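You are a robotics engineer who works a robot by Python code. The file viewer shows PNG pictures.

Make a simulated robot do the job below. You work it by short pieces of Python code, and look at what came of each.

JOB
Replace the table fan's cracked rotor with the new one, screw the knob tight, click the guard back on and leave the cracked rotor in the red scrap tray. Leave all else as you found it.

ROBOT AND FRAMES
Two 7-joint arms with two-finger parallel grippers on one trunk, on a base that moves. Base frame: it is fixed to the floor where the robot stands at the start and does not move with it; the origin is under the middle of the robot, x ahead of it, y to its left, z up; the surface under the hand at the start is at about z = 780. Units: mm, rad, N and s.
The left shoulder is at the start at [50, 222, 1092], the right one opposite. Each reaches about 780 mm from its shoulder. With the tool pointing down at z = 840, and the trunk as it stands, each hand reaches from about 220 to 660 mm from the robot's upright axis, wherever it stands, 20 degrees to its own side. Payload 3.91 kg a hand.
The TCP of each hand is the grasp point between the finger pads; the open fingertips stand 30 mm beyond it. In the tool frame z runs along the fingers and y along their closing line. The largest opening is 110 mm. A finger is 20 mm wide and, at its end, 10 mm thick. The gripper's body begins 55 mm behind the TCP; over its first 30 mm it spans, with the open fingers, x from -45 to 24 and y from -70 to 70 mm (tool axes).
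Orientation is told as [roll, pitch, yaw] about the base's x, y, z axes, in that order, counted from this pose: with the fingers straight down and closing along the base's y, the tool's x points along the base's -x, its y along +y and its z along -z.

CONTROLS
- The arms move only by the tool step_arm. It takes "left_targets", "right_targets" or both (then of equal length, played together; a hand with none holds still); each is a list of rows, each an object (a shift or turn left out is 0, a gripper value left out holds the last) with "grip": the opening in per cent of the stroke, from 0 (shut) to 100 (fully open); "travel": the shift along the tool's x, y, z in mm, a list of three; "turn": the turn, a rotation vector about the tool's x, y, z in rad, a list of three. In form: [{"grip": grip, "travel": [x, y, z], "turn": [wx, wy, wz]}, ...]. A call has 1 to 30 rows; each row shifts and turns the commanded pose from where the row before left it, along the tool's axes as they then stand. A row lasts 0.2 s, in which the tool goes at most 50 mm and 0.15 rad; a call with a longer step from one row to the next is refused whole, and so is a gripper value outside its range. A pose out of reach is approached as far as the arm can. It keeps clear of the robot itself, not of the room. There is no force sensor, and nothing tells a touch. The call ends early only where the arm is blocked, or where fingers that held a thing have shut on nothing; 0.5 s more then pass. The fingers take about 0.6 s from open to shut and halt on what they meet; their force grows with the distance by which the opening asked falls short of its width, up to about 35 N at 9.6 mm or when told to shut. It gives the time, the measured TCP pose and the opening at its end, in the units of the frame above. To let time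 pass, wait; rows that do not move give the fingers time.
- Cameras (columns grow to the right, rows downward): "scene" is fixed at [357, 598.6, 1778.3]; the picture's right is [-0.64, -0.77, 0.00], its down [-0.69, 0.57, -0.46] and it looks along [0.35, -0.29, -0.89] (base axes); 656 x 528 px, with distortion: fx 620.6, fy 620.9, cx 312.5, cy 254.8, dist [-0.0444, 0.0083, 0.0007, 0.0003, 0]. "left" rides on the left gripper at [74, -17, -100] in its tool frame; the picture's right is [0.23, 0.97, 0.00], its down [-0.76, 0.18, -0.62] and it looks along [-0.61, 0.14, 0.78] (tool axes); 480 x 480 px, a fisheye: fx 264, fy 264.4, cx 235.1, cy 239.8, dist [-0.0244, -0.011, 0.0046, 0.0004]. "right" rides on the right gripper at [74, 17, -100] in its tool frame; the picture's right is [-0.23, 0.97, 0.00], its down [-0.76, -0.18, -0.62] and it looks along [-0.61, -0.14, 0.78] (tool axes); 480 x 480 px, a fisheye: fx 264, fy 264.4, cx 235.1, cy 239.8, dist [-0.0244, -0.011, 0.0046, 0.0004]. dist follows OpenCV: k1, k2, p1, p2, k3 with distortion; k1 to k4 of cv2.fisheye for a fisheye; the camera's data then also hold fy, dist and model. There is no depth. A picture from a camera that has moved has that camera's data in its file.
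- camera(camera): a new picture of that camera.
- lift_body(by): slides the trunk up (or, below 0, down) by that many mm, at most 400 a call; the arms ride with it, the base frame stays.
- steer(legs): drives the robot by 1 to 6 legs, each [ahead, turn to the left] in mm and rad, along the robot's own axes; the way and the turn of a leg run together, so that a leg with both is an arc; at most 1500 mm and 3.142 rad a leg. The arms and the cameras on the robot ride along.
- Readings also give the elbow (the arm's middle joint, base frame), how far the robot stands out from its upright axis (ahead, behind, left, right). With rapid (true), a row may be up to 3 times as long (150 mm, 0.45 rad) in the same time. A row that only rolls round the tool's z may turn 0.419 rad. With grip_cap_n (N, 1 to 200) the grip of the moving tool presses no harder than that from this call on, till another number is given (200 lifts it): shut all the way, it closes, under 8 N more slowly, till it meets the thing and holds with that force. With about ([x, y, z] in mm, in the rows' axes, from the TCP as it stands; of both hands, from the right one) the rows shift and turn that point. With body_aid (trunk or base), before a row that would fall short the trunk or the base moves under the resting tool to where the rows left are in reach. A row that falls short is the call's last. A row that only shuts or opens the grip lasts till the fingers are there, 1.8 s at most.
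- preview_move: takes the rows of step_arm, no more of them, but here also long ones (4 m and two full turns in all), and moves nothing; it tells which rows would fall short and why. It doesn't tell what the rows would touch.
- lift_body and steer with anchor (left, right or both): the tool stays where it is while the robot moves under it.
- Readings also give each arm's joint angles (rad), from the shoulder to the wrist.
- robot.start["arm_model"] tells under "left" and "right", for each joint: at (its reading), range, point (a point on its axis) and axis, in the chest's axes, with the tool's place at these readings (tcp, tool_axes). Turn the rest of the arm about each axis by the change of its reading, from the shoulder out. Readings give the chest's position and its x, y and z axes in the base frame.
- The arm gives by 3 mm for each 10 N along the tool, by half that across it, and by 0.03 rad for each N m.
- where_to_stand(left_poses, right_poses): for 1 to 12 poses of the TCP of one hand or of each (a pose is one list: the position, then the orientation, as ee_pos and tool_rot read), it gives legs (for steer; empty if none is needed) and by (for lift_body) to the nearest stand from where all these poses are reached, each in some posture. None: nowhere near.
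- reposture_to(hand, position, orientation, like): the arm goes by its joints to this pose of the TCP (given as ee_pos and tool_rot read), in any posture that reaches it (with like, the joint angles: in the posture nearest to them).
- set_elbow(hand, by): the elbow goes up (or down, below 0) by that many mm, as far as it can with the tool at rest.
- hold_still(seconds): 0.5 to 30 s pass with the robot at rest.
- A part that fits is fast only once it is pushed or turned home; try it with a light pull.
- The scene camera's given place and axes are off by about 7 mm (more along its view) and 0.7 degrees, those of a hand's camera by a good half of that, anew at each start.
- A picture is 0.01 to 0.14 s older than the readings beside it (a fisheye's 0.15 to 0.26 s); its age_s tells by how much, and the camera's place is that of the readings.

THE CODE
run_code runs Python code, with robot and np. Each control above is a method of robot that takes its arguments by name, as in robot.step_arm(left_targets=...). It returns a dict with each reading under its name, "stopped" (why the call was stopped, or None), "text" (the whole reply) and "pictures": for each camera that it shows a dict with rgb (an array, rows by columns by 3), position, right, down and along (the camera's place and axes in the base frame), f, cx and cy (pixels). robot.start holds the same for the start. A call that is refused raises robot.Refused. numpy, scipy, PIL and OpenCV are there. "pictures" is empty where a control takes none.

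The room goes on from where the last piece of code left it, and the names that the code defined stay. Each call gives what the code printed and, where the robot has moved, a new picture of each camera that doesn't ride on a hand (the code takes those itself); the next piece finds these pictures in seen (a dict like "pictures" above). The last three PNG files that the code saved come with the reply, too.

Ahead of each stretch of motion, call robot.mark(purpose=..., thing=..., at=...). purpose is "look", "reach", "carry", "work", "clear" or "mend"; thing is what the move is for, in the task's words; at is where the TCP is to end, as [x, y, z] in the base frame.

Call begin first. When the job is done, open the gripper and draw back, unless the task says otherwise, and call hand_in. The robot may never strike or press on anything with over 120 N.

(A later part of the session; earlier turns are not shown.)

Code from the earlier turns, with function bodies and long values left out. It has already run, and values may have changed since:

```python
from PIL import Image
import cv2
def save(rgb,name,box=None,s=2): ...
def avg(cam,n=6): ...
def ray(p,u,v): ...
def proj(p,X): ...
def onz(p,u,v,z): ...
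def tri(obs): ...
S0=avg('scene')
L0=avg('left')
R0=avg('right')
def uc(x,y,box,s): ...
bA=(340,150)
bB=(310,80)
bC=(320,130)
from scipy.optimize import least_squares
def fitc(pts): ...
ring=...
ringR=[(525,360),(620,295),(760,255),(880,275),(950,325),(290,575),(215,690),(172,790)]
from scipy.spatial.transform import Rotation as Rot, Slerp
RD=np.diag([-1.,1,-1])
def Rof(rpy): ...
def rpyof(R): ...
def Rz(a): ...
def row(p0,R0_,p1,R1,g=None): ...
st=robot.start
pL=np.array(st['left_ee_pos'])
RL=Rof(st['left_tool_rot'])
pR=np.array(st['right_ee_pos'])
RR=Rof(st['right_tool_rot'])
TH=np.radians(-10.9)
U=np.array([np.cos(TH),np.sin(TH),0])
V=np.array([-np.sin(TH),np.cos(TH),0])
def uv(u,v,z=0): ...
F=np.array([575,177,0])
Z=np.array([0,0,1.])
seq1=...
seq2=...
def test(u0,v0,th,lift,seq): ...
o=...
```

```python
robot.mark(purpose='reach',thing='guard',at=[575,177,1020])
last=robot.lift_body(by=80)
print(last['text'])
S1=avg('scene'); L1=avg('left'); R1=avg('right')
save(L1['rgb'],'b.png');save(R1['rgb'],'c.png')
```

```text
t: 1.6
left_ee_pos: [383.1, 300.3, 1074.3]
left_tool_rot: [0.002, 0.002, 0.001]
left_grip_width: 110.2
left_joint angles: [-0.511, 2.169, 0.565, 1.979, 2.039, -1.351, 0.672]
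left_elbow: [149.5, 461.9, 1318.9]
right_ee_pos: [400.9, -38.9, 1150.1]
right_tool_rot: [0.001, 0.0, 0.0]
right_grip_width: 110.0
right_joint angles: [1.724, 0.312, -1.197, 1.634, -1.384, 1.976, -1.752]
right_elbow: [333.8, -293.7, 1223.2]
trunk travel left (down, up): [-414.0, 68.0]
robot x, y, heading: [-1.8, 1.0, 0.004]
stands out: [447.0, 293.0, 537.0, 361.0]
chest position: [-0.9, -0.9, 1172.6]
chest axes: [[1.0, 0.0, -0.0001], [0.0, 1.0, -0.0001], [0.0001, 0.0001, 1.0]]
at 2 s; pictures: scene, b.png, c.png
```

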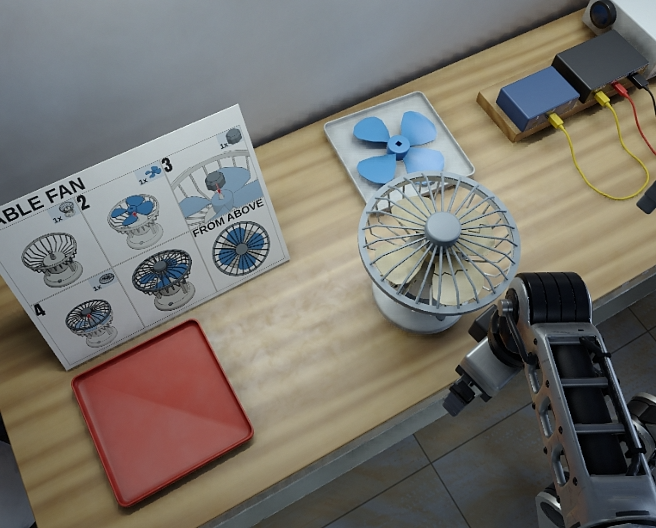

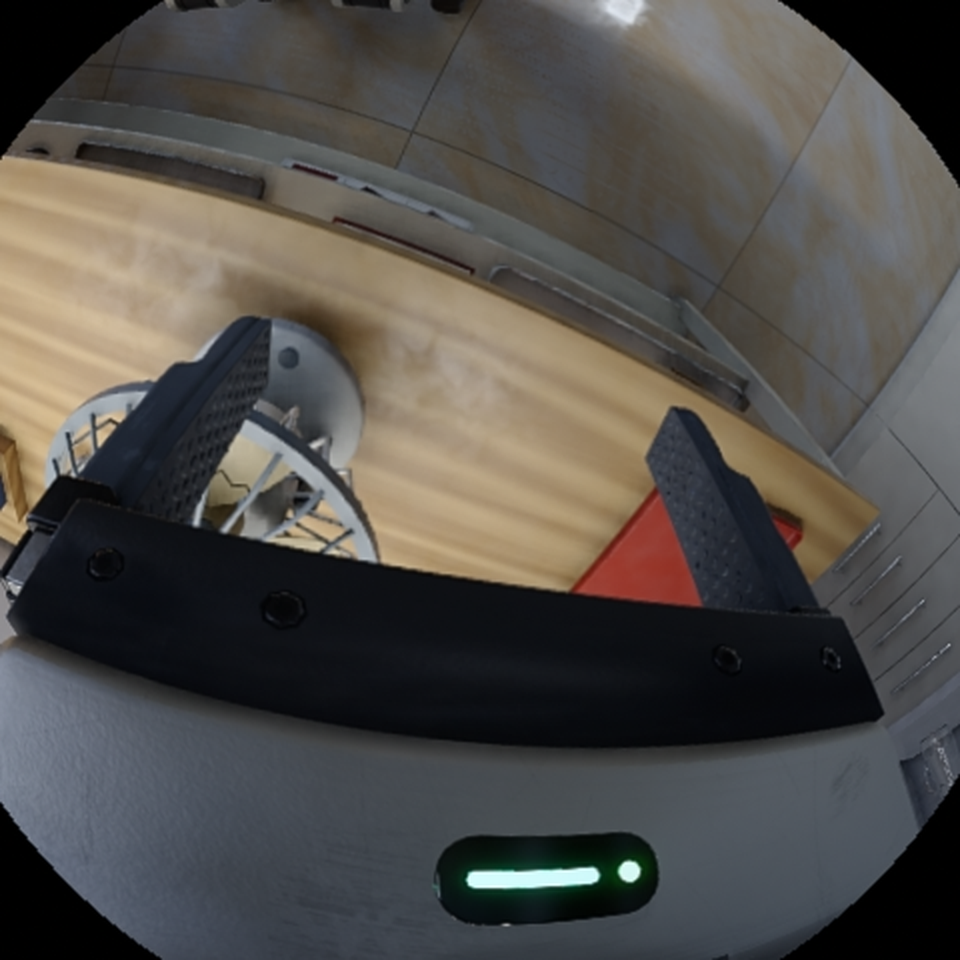

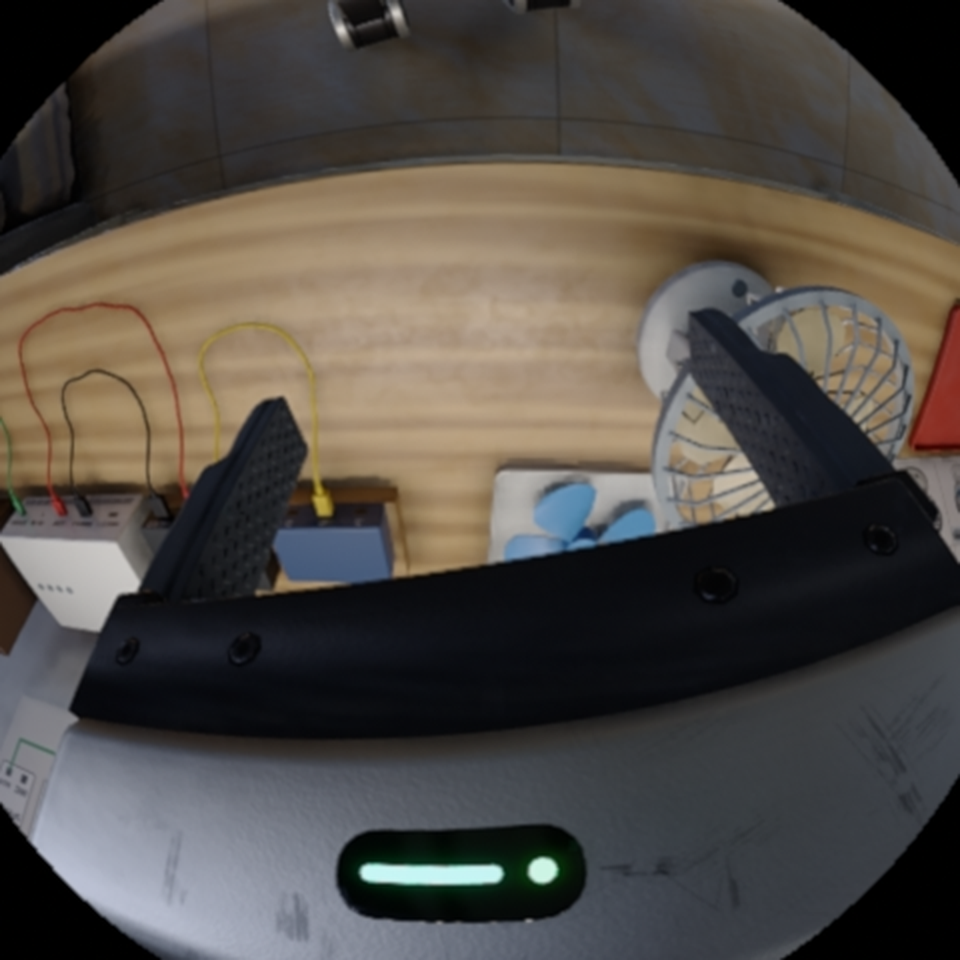

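```python
print('knee',onz(R1,175,24,478),onz(R1,203,18,478),onz(L1,197,6,490),onz(L1,168,4,490), onz(L1,224,7,0))
print('button',tri([(R0,*uc(423,183,bC,6)),(L0,128.5,204.5),(L1,288.5/2-.5,357/2-.5),(R1,739/2-.5,288/2-.5)]))
print('grey tray corner',onz(R1,247,234,790),'red',onz(R1,456,224,790),onz(L1,401,259,790),'hub',onz(R1,291,273,812))
print('board corner',onz(R1,199,250,800),onz(S1,515,136,800))
save(L1['rgb'],'a.png',(10,140,210,300),6)
save(R1['rgb'],'b.png',(300,110,480,280),6)
```

```text
knee [ 156.162 -151.339  478.   ] [163.239 -73.059 478.   ] [167.94  157.114 490.   ] [168.599  83.916 490.   ] [ 52.066 177.544   0.   ]
button (array([498.2  , 186.877, 823.319]), [np.float64(0.2975524535709747), np.float64(1.2278752327771252), np.float64(1.4303186760316615), np.float64(0.7137496316271299)])
grey tray corner [676.54 -77.59 790.  ] red [776.008 529.501 790.   ] [575.994 745.79  790.   ] hub [800.532   5.779 812.   ]
board corner [ 688.695 -191.783  800.   ] [ 689.788 -197.493  800.   ]
at 2 s; pictures: a.png, b.png
```

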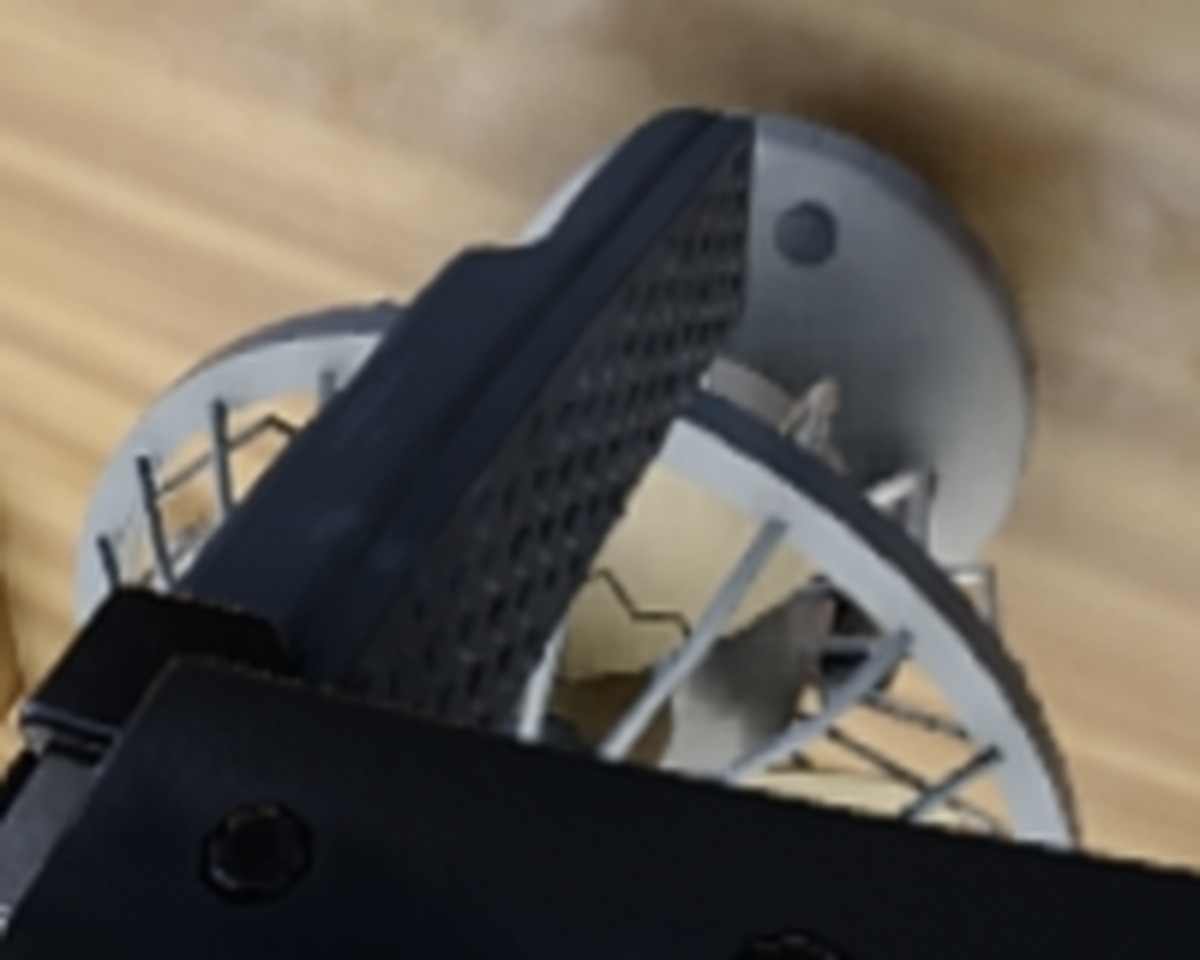

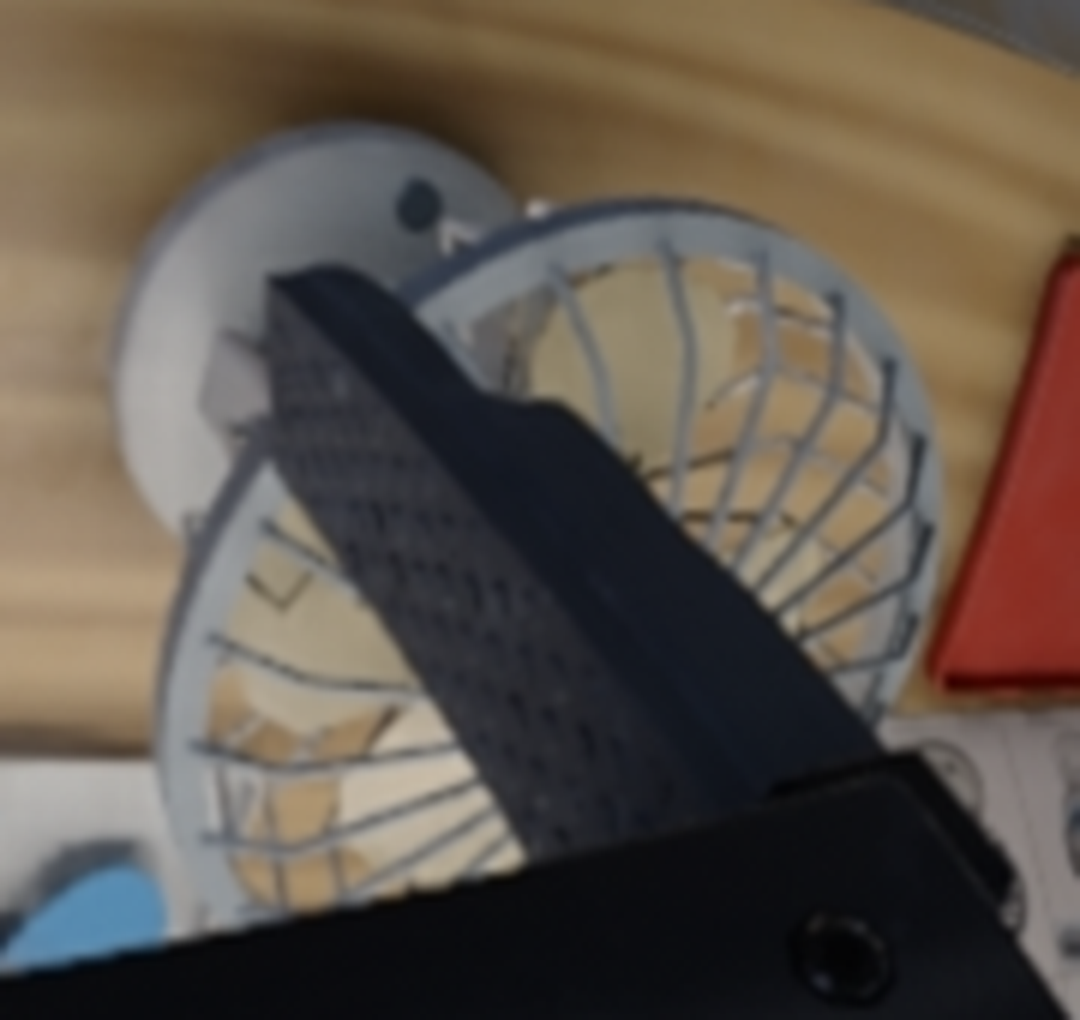

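```python
rL1=[uc(x,y,(10,140),6) for x,y in [(76,600),(98,500),(150,412),(210,365),(290,339),(370,335),(685,420),(770,463),(860,535),(940,620),(1010,720),(1060,830)]]
rR1=[uc(x,y,(300,110),6) for x,y in [(420,308),(520,243),(650,210),(780,232),(880,320),(935,440),(943,540),(915,665),(265,460),(205,570),(172,680),(165,790),(190,900)]]
rR0=[uc(x,y,bC,6) for x,y in ringR]; rS=[uc(x,y,bA,6) for x,y in ring]
def fitring(obs,x0):
    def res(x):
        return np.concatenate([[np.linalg.norm(onz(p,u,v,x[2])[:2]-x[:2])-x[3] for u,v in pts] for p,pts in obs])
    s=least_squares(res,x0);return s.x,np.std(s.fun)
print(fitring([(L1,rL1),(R1,rR1),(R0,rR0)],[575,177,970,120]))
print(fitring([(R1,rR1),(R0,rR0)],[575,177,970,120]))
print(fitring([(L1,rL1),(R1,rR1),(R0,rR0),(S0,rS)],[575,177,970,120]))
def drive(legs,x=0,y=0,h=0):
    for a,t in legs:
        if abs(t)<1e-9: x+=a*np.cos(h);y+=a*np.sin(h)
        else: x+=a/t*(np.sin(h+t)-np.sin(h));y-=a/t*(np.cos(h+t)-np.cos(h))
        h+=t
    return np.array([x,y,h])
t=np.radians(32);u0=112;v0=292-50*np.sin(t)+222*np.cos(t);B=uv(u0,v0);hd=t+TH
mk=lambda x:[[60,x[0]],[x[1],0],[130,hd-x[0]]]
s=least_squares(lambda x:drive(mk(x))[:2]-B[:2],[1.2,300]);legs=mk(s.x);print(B,hd,legs)
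```

```text
(array([561.733, 168.967, 979.51 , 118.654]), np.float64(1.2996865364071086))
(array([567.408, 173.48 , 973.981, 121.681]), np.float64(1.056907597762915))
(array([571.338, 171.53 , 974.633, 122.501]), np.float64(3.714292683834499))
[195.785 424.405   0.   ] 0.3682644721708035 [[60, np.float64(1.3383829014019744)], [np.float64(303.91712328875013), 0], [130, np.float64(-0.9701184292311709)]]
at 2 s; pictures: none, as the robot has not moved
```

```python
robot.mark(purpose='reach',thing='guard',at=[563,171,1030])
last=robot.steer(legs=[[float(a),float(b)] for a,b in legs])
print(last['text'])
S2=avg('scene'); L2=avg('left'); R2=avg('right')
save(L2['rgb'],'b.png');save(R2['rgb'],'c.png')
```

```text
t: 13.5
left_ee_pos: [417.2, 849.3, 1075.6]
left_tool_rot: [0.0, -0.001, 0.411]
left_grip_width: 110.2
left_joint angles: [-0.508, 2.169, 0.565, 1.979, 2.04, -1.351, 0.67]
left_elbow: [139.5, 904.6, 1317.8]
right_ee_pos: [568.2, 544.7, 1151.6]
right_tool_rot: [0.001, -0.001, 0.411]
right_grip_width: 110.0
right_joint angles: [1.726, 0.311, -1.197, 1.634, -1.382, 1.976, -1.752]
right_elbow: [606.1, 286.0, 1222.9]
trunk travel left (down, up): [-415.0, 68.0]
robot x, y, heading: [182.9, 419.6, 0.408]
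stands out: [446.0, 293.0, 537.0, 361.0]
chest position: [185.1, 420.9, 1171.2]
chest axes: [[0.9172, 0.3984, 0.0], [-0.3984, 0.9172, 0.0], [0.0, 0.0, 1.0]]
stopped in leg 3: the robot was blocked (the scanner: something stands in the base's way); the commanded pose is now the measured one
at 14 s; pictures: scene, b.png, c.png
```

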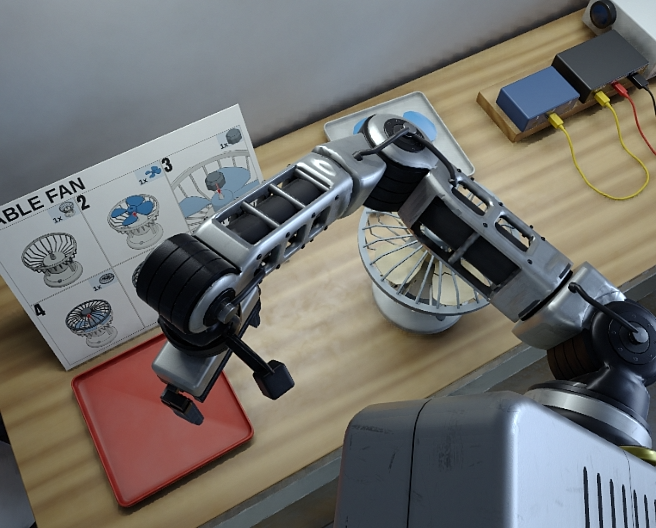

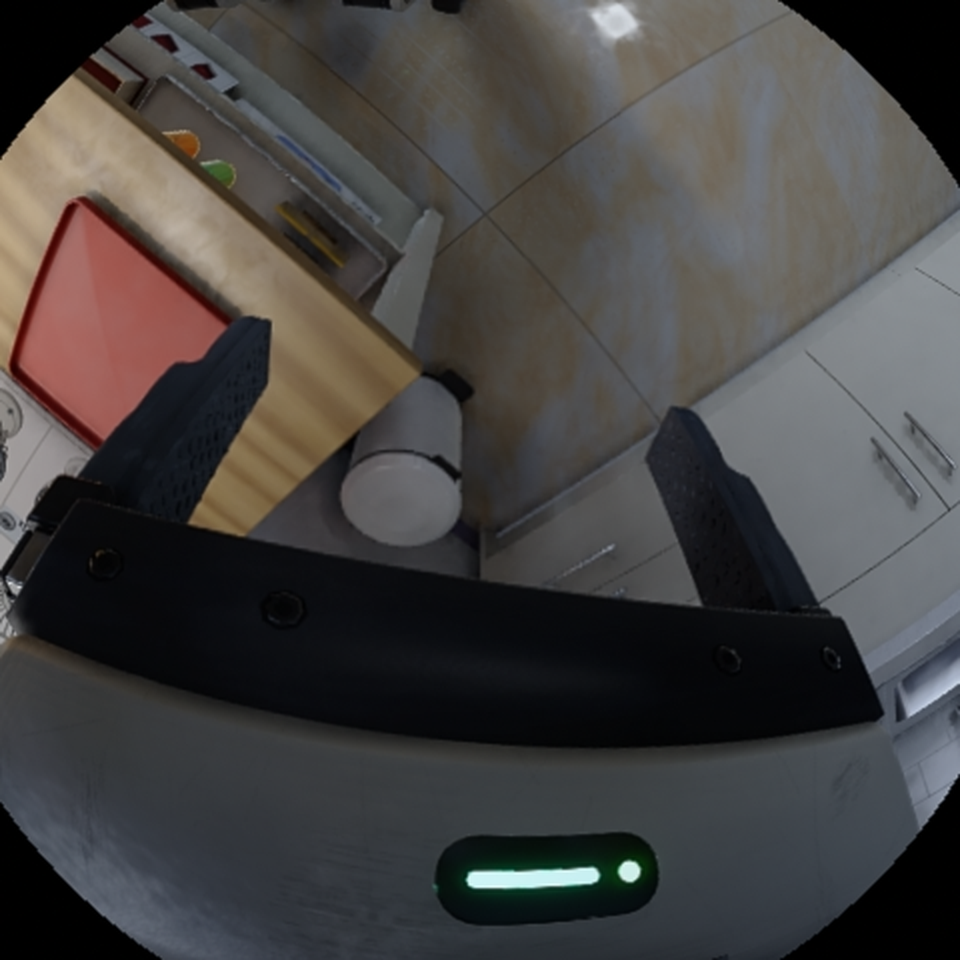

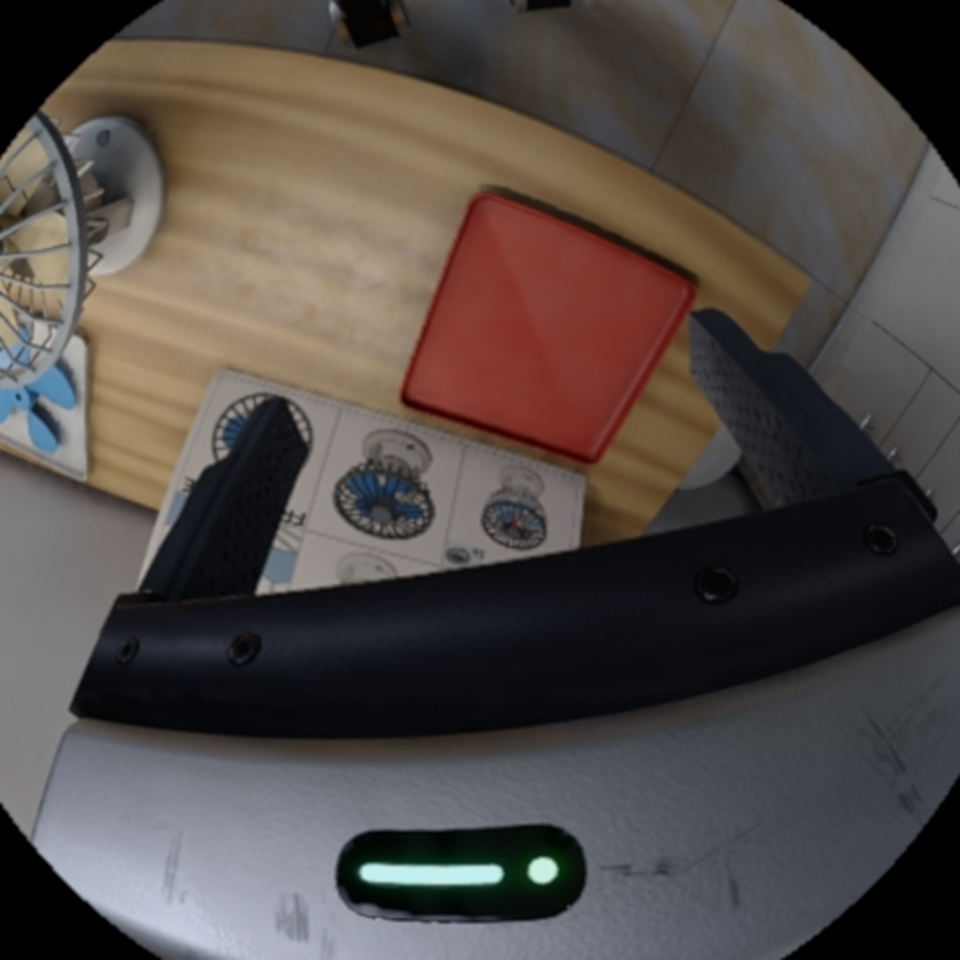

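```python
def pose(r,h='right'): return np.array(r[h+'_ee_pos'],float),Rof(r[h+'_tool_rot'])
p,R=pose(last)
print('cam in tool',R.T@(R2['position']-p),R.T@R2['right'],R.T@R2['down'],R.T@R2['along'])
p0,R0_=pose(st);print('cam in tool',R0_.T@(R0['position']-p0),R0_.T@R0['right'],R0_.T@R0['down'],R0_.T@R0['along'])
print(proj(R2,[p+R@np.array([x,y,30]) for y in (55,-55) for x in (10,-10)])*2+1)
print('red',[onz(R2,x/2,y/2,793) for x,y in [(476,190),(700,290),(597,466),(398,402)]])
print('hub',tri([(R2,9.5,198.5),(S0,*uc(532,383,bB,6))]))
print('button',tri([(R0,*uc(423,183,bC,6)),(R2,51.7,68.3),(R1,739/2-.5,288/2-.5)]))
def prev(seq,p=None,R=None):
    if p is None: p,R=pose(last)
    rows=[]
    for q,yaw in seq:
        Rq=Rof([0,0,np.radians(yaw)]);q=np.array(q,float)
        rows.append(row(p,R,q,Rq));p,R=q,Rq
    print(robot.preview_move(right_targets=rows)['text'][:250])
F=np.array([563,171,0.])
seq1=[(F+Z*1090,0),(F+Z*1015,0),(F+Z*1070,0),(uv(530,10,1070),-45),(uv(530,10,835),-45),(uv(530,10,1040),-45),(F+Z*1040,-180),(F+Z*960,-270),(F+Z*960,-120),(F+Z*960,20),(F+Z*1040,0),(uv(490,520,1040),0),(uv(490,520,812),0)]
seq2=[(F+Z*1060,-30),(F+Z*940,-30),(F+Z*1060,-30),([640,450,1050],-30),([685,640,835],-30),([640,450,1050],-30),([680,150,1060],-60),([800,10,920],-60),([812,2,825],-60),([800,10,900],-60),([780,20,1050],-60),(F+Z*1050,-60)]
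prev(seq1);prev(seq2)
save(R2['rgb'],'a.png',(0,40,120,260),6)
save(R2['rgb'],'b.png',(60,180,180,310),8)
save(R2['rgb'],'c.png',(330,140,460,270),8)
```

```text
cam in tool [  72.397   16.97  -100.756] [-0.227  0.974  0.001] [-0.763 -0.178 -0.622] [-0.606 -0.142  0.783]
cam in tool [  72.4     16.701 -101.383] [-0.227  0.974  0.002] [-0.763 -0.177 -0.622] [-0.605 -0.143  0.783]
[[657.354 333.326]
 [660.635 394.726]
 [285.287 410.539]
 [310.246 462.508]]
red [array([548.525, 546.208, 793.   ]), array([588.258, 771.191, 793.   ]), array([810.059, 732.76 , 793.   ]), array([769.409, 507.803, 793.   ])]
hub (array([814.006,   1.022, 812.969]), [np.float64(3.5344361470106076), np.float64(3.5344361470104166)])
button (array([502.687, 191.607, 814.74 ]), [np.float64(0.7780353994725197), np.float64(0.9407740855981319), np.float64(0.3609677582398113)])
every row is in reach
every row is in reach
at 14 s; pictures: scene, a.png, b.png, c.png
```

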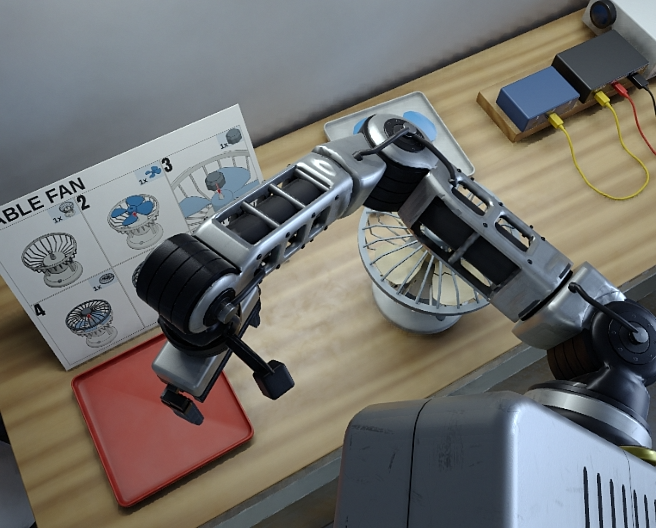

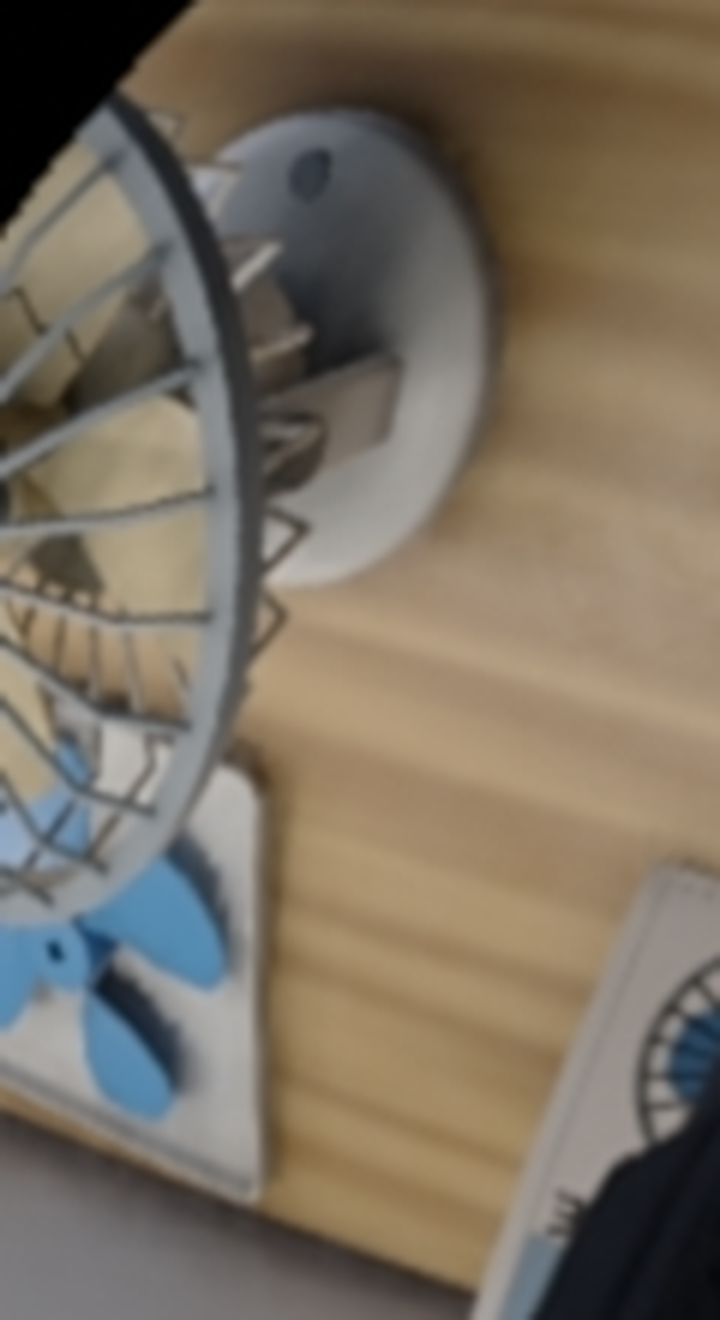

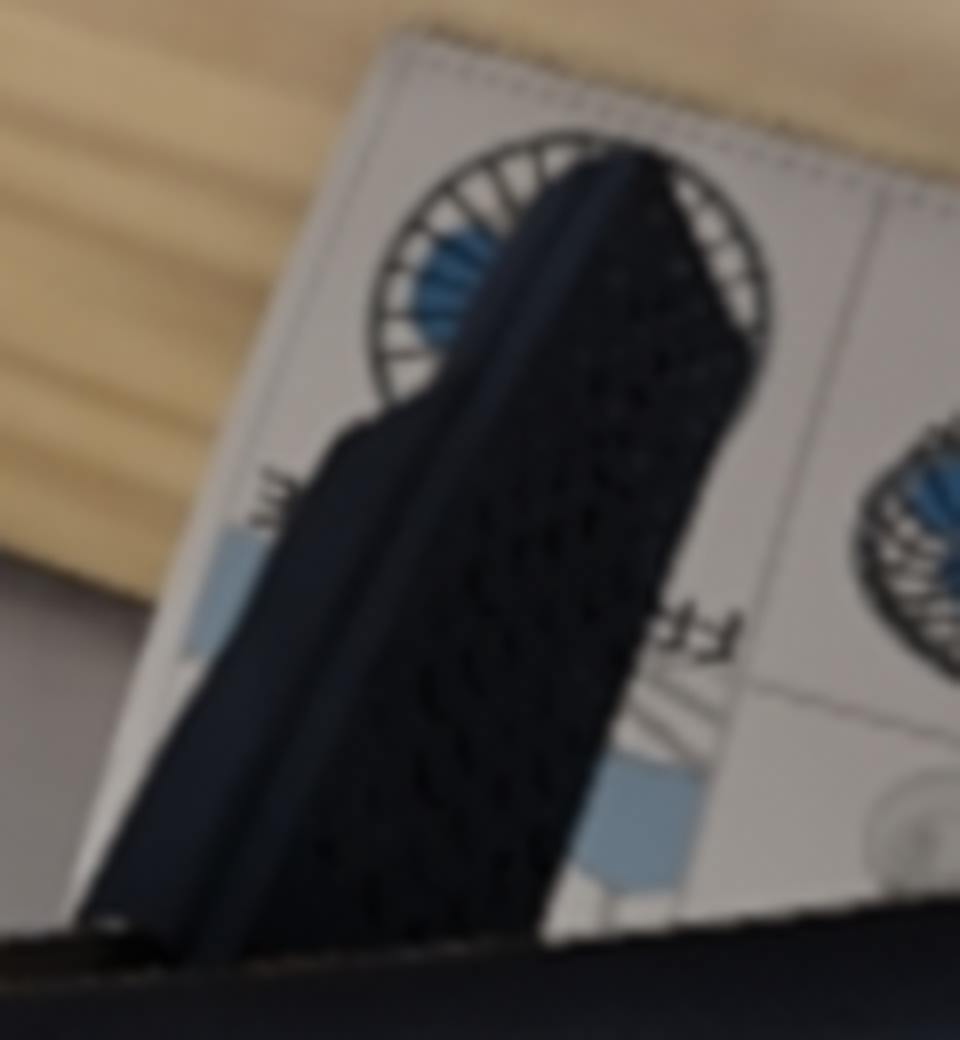

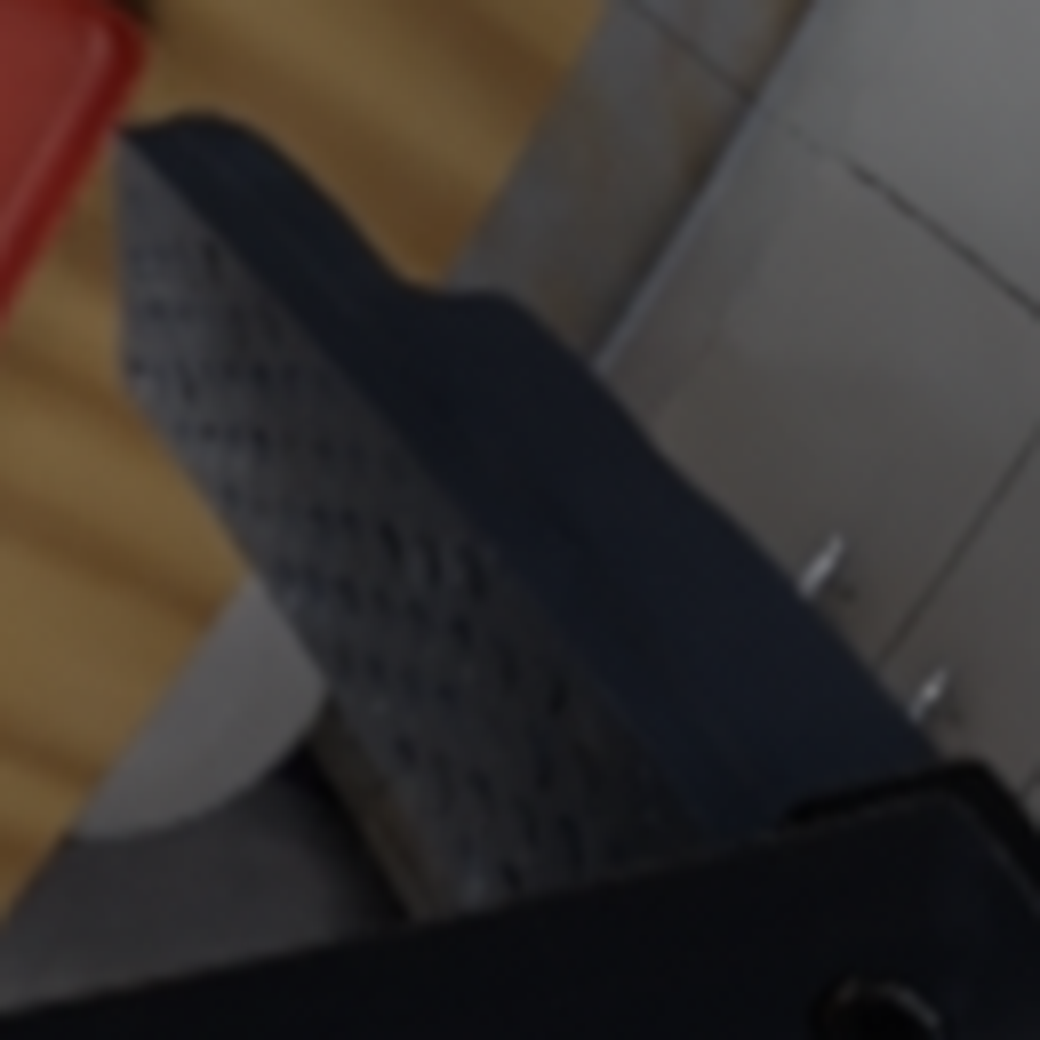

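```python
p,R=pose(last)
Cn=np.array([72.4,16.85,-101.05]);An=(R.T@np.array([R2['right'],R2['down'],R2['along']]).T)
uu,_,vv=np.linalg.svd(An);An=uu@vv   # columns: camera axes in tool frame
tips=[uc(117,130,(330,140),8),uc(126,385,(330,140),8),uc(652,145,(60,180),8),uc(757,358,(60,180),8)]
tipX=np.array([[x,y,30.] for y in (55,-55) for x in (10,-10)])
def toolcam(m):
    A=Rot.from_rotvec(m[3:]).as_matrix()@An
    q=dict(R2);q.update(position=Cn+m[:3],right=A[:,0],down=A[:,1],along=A[:,2]);return q
def fix(pic,m):
    Aw=np.array([pic['right'],pic['down'],pic['along']]).T;Rt=Aw@An.T
    A=Rt@Rot.from_rotvec(m[3:]).as_matrix()@An
    q=dict(pic);q.update(position=pic['position']+Rt@m[:3],right=A[:,0],down=A[:,1],along=A[:,2]);return q
s=least_squares(lambda m:np.r_[(proj(toolcam(m),tipX)-tips).ravel()/0.7,m[:3]/8,m[3:]/0.007],np.zeros(6))
print(s.x,s.fun)
m=s.x
print('button',tri([(fix(R0,m),*uc(423,183,bC,6)),(fix(R2,m),51.7,68.3),(fix(R1,m),739/2-.5,288/2-.5)]))
for mm in (m*0,m):
  print('red corner',tri([(fix(R1,mm),*uc(928,688,(300,110),6)),(fix(R2,mm),200,200.5)]))
  print('sheet corner',tri([(S0,290,261),(fix(R2,mm),*uc(398,32,(60,180),8))]))
  print('table corner',tri([(L2,423/2,371/2),(fix(R2,mm),810/2,280/2)]))
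```

```text
[-9.004 -6.315  9.607  0.    -0.003  0.   ] [-0.175 -1.158 -0.383  1.294 -0.029 -1.486  0.573  1.502 -1.125 -0.789
  1.201  0.07  -0.492  0.061]
button (array([514.916, 187.231, 801.566]), [np.float64(0.8808950421827655), np.float64(0.8783297318458209), np.float64(0.5220351880238037)])
red corner (array([765.201, 509.76 , 798.998]), [np.float64(0.7589913514762469), np.float64(0.7589913514761072)])
sheet corner (array([761.297, 311.482, 786.083]), [np.float64(3.1582230125693487), np.float64(3.1582230125691146)])
table corner (array([534.239, 890.561, 793.506]), [np.float64(1.5798562221350732), np.float64(1.5798562221352042)])
red corner (array([779.755, 507.694, 786.651]), [np.float64(0.8385773434678708), np.float64(0.8385773434678802)])
sheet corner (array([760.473, 316.117, 795.009]), [np.float64(0.31575320487038655), np.float64(0.3157532048703665)])
table corner (array([546.147, 896.505, 772.301]), [np.float64(3.704557277616516), np.float64(3.7045572776164803)])
at 14 s; pictures: none, as the robot has not moved
```

```python
cmd={'p':np.array(last['right_ee_pos'],float),'R':Rof(last['right_tool_rot']),'yaw':np.degrees(last['right_tool_rot'][2]),'g':100.}
LOG=[];PICS={}
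def plan(wps,v=42,w=0.135,blend=50,ease=(1.5,2.0)):
    # wps: (pos,yaw_deg,grip) ; None keeps the last
    pts=[np.r_[cmd['p'],cmd['yaw'],cmd['g']]]
    for q,y,g in wps:
        l=pts[-1];pts.append(np.r_[l[:3] if q is None else np.array(q,float),l[3] if y is None else y,l[4] if g is None else g])
    dense=[pts[0]]
    bl=blend if hasattr(blend,'__len__') else [blend]*len(pts)
    for i in range(1,len(pts)-1):
        a,b,c=pts[i-1],pts[i],pts[i+1]
        fa=min(0.5,bl[i-1]/max(np.linalg.norm((a-b)[:3]),1e-6));fc=min(0.5,bl[i-1]/max(np.linalg.norm((c-b)[:3]),1e-6))
        A=b+(a-b)*fa;C=b+(c-b)*fc
        for t in np.linspace(0,1,15): dense.append((1-t)**2*A+2*t*(1-t)*b+t*t*C)
    dense.append(pts[-1]);dense=np.array(dense);d=np.diff(dense,axis=0)
    s=np.r_[0,np.cumsum(np.maximum(np.linalg.norm(d[:,:3],axis=1)/v,np.abs(np.radians(d[:,3]))/w)+1e-9)]
    n=max(2,int(np.ceil(s[-1]+sum(ease)/2)))
    tt=np.linspace(0,n,n*50+1);vel=np.minimum(1,np.minimum(tt/max(ease[0],1e-6),(n-tt)/max(ease[1],1e-6)))
    ss=np.cumsum(vel);ss=ss/ss[-1]*s[-1];ss=ss[50::50]
    P_=np.stack([np.interp(ss,s,dense[:,k]) for k in range(5)],1)
    rows=[];p,R=cmd['p'],cmd['R'];g=cmd['g']
    for x in P_:
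        Rq=Rof([0,0,np.radians(x[3])]);rows.append(row(p,R,x[:3],Rq,None if abs(x[4]-g)<1e-6 else np.clip(x[4],0,100)));p,R,g=x[:3],Rq,x[4]
    return rows,P_
def report(o):
    global last
    last=o;p,R=pose(o);e=Rot.from_matrix(R@cmd['R'].T).as_rotvec()
    LOG.append((cmd['p'].copy(),cmd['yaw'],p,e,o['right_grip_width']))
    print('t',o['t'],'pos',p,'err',p-cmd['p'],'yaw %.1f'%cmd['yaw'],'roterr',e,'w',o['right_grip_width'],'q',o['right_joint angles'],'chest z',o['chest position'][2],'STOP' if o['stopped'] else '',o['stopped'] or '')
def go(wps,cap=None,dry=False,**k):
    rows,P_=plan(wps,**k)
    pv=robot.preview_move(right_targets=rows[:30])['text']
    if dry or 'every row' not in pv:
        print('NOT MOVED',len(rows),pv)
        if dry: return P_
        raise RuntimeError('reach')
    for i in range(0,len(rows),30):
        kw={} if cap is None else {'grip_cap_n':cap}
        o=robot.step_arm(right_targets=rows[i:i+30],**kw)
        x=P_[min(i+30,len(rows))-1];cmd.update(p=x[:3].copy(),yaw=x[3],R=Rof([0,0,np.radians(x[3])]),g=x[4])
        report(o)
        if o['stopped']: print(o['text']);raise RuntimeError('stopped')
    return o
def grip(g,cap=None):
    kw={} if cap is None else {'grip_cap_n':cap}
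    o=robot.step_arm(right_targets=[{'grip':float(g)}],**kw);cmd['g']=float(g);report(o);return o
def snap(name,n=5):
    r=avg('right',n);s=avg('scene',n)
    PICS[name]={'r':r,'s':s,'cmd':dict(cmd),'read':pose(last),'w':last['right_grip_width']}
    return r,s
robot.mark(purpose='reach',thing='guard',at=[568,171,1025])
o=go([([568,185,1095],-100,None)])
print(o['text'],o['pictures'].keys())
R3,S3=snap('3');save(R3['rgb'],'a.png',None,2.5)
```

```text
t 17.6 pos [ 569.9  181.7 1095.7] err [ 1.9 -3.3  0.7] yaw -100.0 roterr [-0.003  0.002 -0.002] w 110.0 q [1.953, 1.677, -1.463, 2.281, -1.267, 1.963, -0.321] chest z 1171.3  
t: 17.6
left_ee_pos: [417.1, 849.2, 1075.6]
left_tool_rot: [0.0, -0.001, 0.411]
left_grip_width: 110.2
left_joint angles: [-0.508, 2.169, 0.565, 1.979, 2.04, -1.351, 0.67]
left_elbow: [139.5, 904.6, 1317.8]
right_ee_pos: [569.9, 181.7, 1095.7]
right_tool_rot: [-0.002, -0.003, -1.747]
right_grip_width: 110.0
right_joint angles: [1.953, 1.677, -1.463, 2.281, -1.267, 1.963, -0.321]
right_elbow: [427.4, -41.5, 1170.0]
right joints allow a turn about the tool's z of: [3.316, -2.618]
trunk travel left (down, up): [-415.0, 68.0]
robot x, y, heading: [182.9, 419.6, 0.408]
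stands out: [432.0, 293.0, 536.0, 582.0]
chest position: [185.0, 420.8, 1171.3]
chest axes: [[0.9172, 0.3984, 0.0002], [-0.3984, 0.9172, 0.0001], [-0.0001, -0.0001, 1.0]] dict_keys([])
at 18 s; pictures: scene, a.png
```

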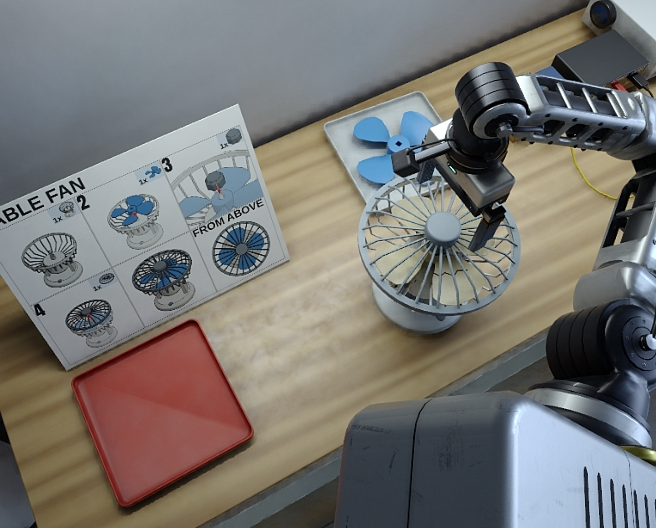

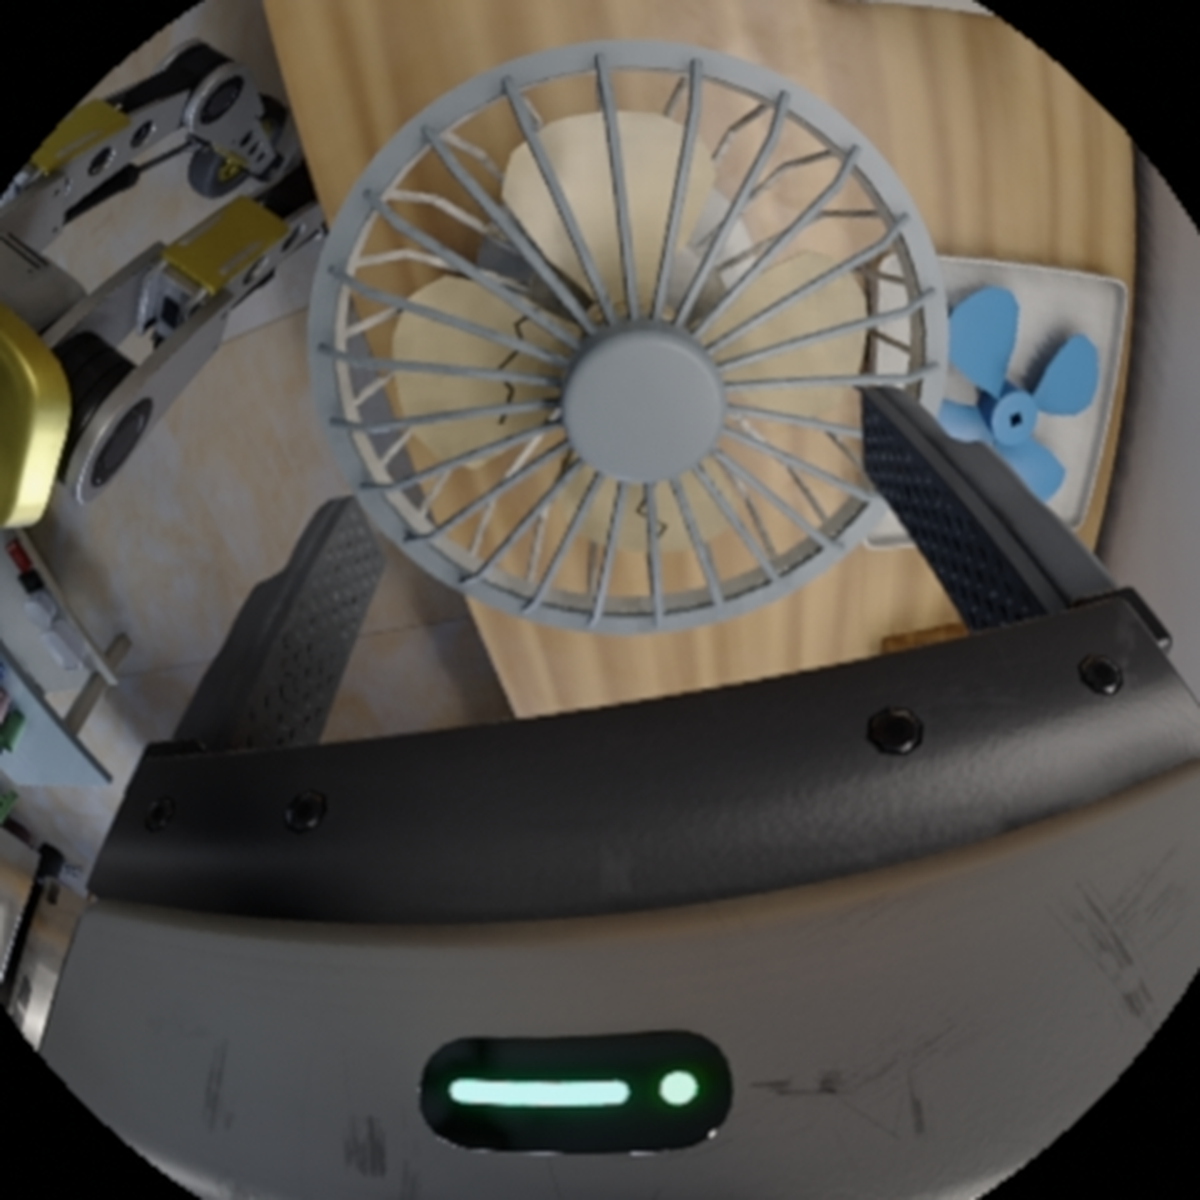

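```python
from scipy.ndimage import map_coordinates, gaussian_filter
def circ(c,r,z,a): return np.stack([c[0]+r*np.cos(a),c[1]+r*np.sin(a),np.full(len(a),z)],1)
def refine(p,pts,normals,half=2.0,sig=0.6):
    im=gaussian_filter(p['rgb'].astype(float),(sig,sig,0));out=[]
    ts=np.arange(-half,half+.01,0.1)
    for q,n in zip(pts,normals):
        xy=np.array(q)+np.outer(ts,n)
        a=np.stack([map_coordinates(im[...,k],[xy[:,1]+n[1]*.5,xy[:,0]+n[0]*.5],order=3)-map_coordinates(im[...,k],[xy[:,1]-n[1]*.5,xy[:,0]-n[0]*.5],order=3) for k in range(3)],1)
        g=np.linalg.norm(a,axis=1);i=g.argmax()
        if 0<i<len(ts)-1: out.append(xy[i])
    return np.array(out)
def refc(p,pts,z,half=1.5):
    W=np.array([onz(p,u,v,z) for u,v in pts]);c,r,_=fitc(W)
    T=np.c_[-(W[:,1]-c[1]),W[:,0]-c[0],0*W[:,0]]/r
    t=proj(p,W+T*.3)-proj(p,W-T*.3);t/=np.linalg.norm(t,axis=1)[:,None]
    return refine(p,pts,np.c_[t[:,1],-t[:,0]],half)
def draw(p,curves,name,box=None,s=3,gam=1):
    box=box or (0,0,p['rgb'].shape[1],p['rgb'].shape[0])
    rgb=(255*(p['rgb']/255.)**gam).astype(np.uint8)
    im=Image.fromarray(rgb).crop(box);im=np.array(im.resize((int(im.width*s),int(im.height*s)),Image.LANCZOS))
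    cols=[(255,0,0),(0,255,0),(255,255,0),(255,0,255),(0,255,255)]
    for i,c in enumerate(curves):
        for u,v in (proj(p,c)+.5-np.array(box[:2]))*s:
            cv2.circle(im,(int(u),int(v)),1,cols[i%5],-1)
    Image.fromarray(im).save(name)
rR3=[uc(x,y,(0,0),2.5) for x,y in [(309,330),(318,255),(350,185),(415,112),(500,62),(600,40),(700,43),(790,75),(868,133),(920,205),(945,285),(947,350),(850,560),(790,598),(722,622),(650,633),(580,629),(510,613),(450,586),(400,552),(345,482),(318,410)]]
rR2=[uc(x,y,(0,40),6) for x,y in [(108,108),(160,180),(205,280),(232,400),(243,520),(238,640),(212,760),(170,845),(110,900)]]
RING={'R0':(R0,refc(R0,rR0,972)),'R1':(R1,refc(R1,rR1,972)),'R2':(R2,refc(R2,rR2,972)),'R3':(R3,refc(R3,rR3,972))}
rSr=refc(S0,rS,972)
print([len(v[1]) for v in RING.values()],len(rSr))
save(R3['rgb'],'a.png',(200,100,320,220),9)
save(R3['rgb'],'b.png',(340,90,470,230),8)
save(S3['rgb'],'c.png',(400,140,530,270),8)
```

```text
[6, 11, 9, 17] 17
at 18 s; pictures: a.png, b.png, c.png
```

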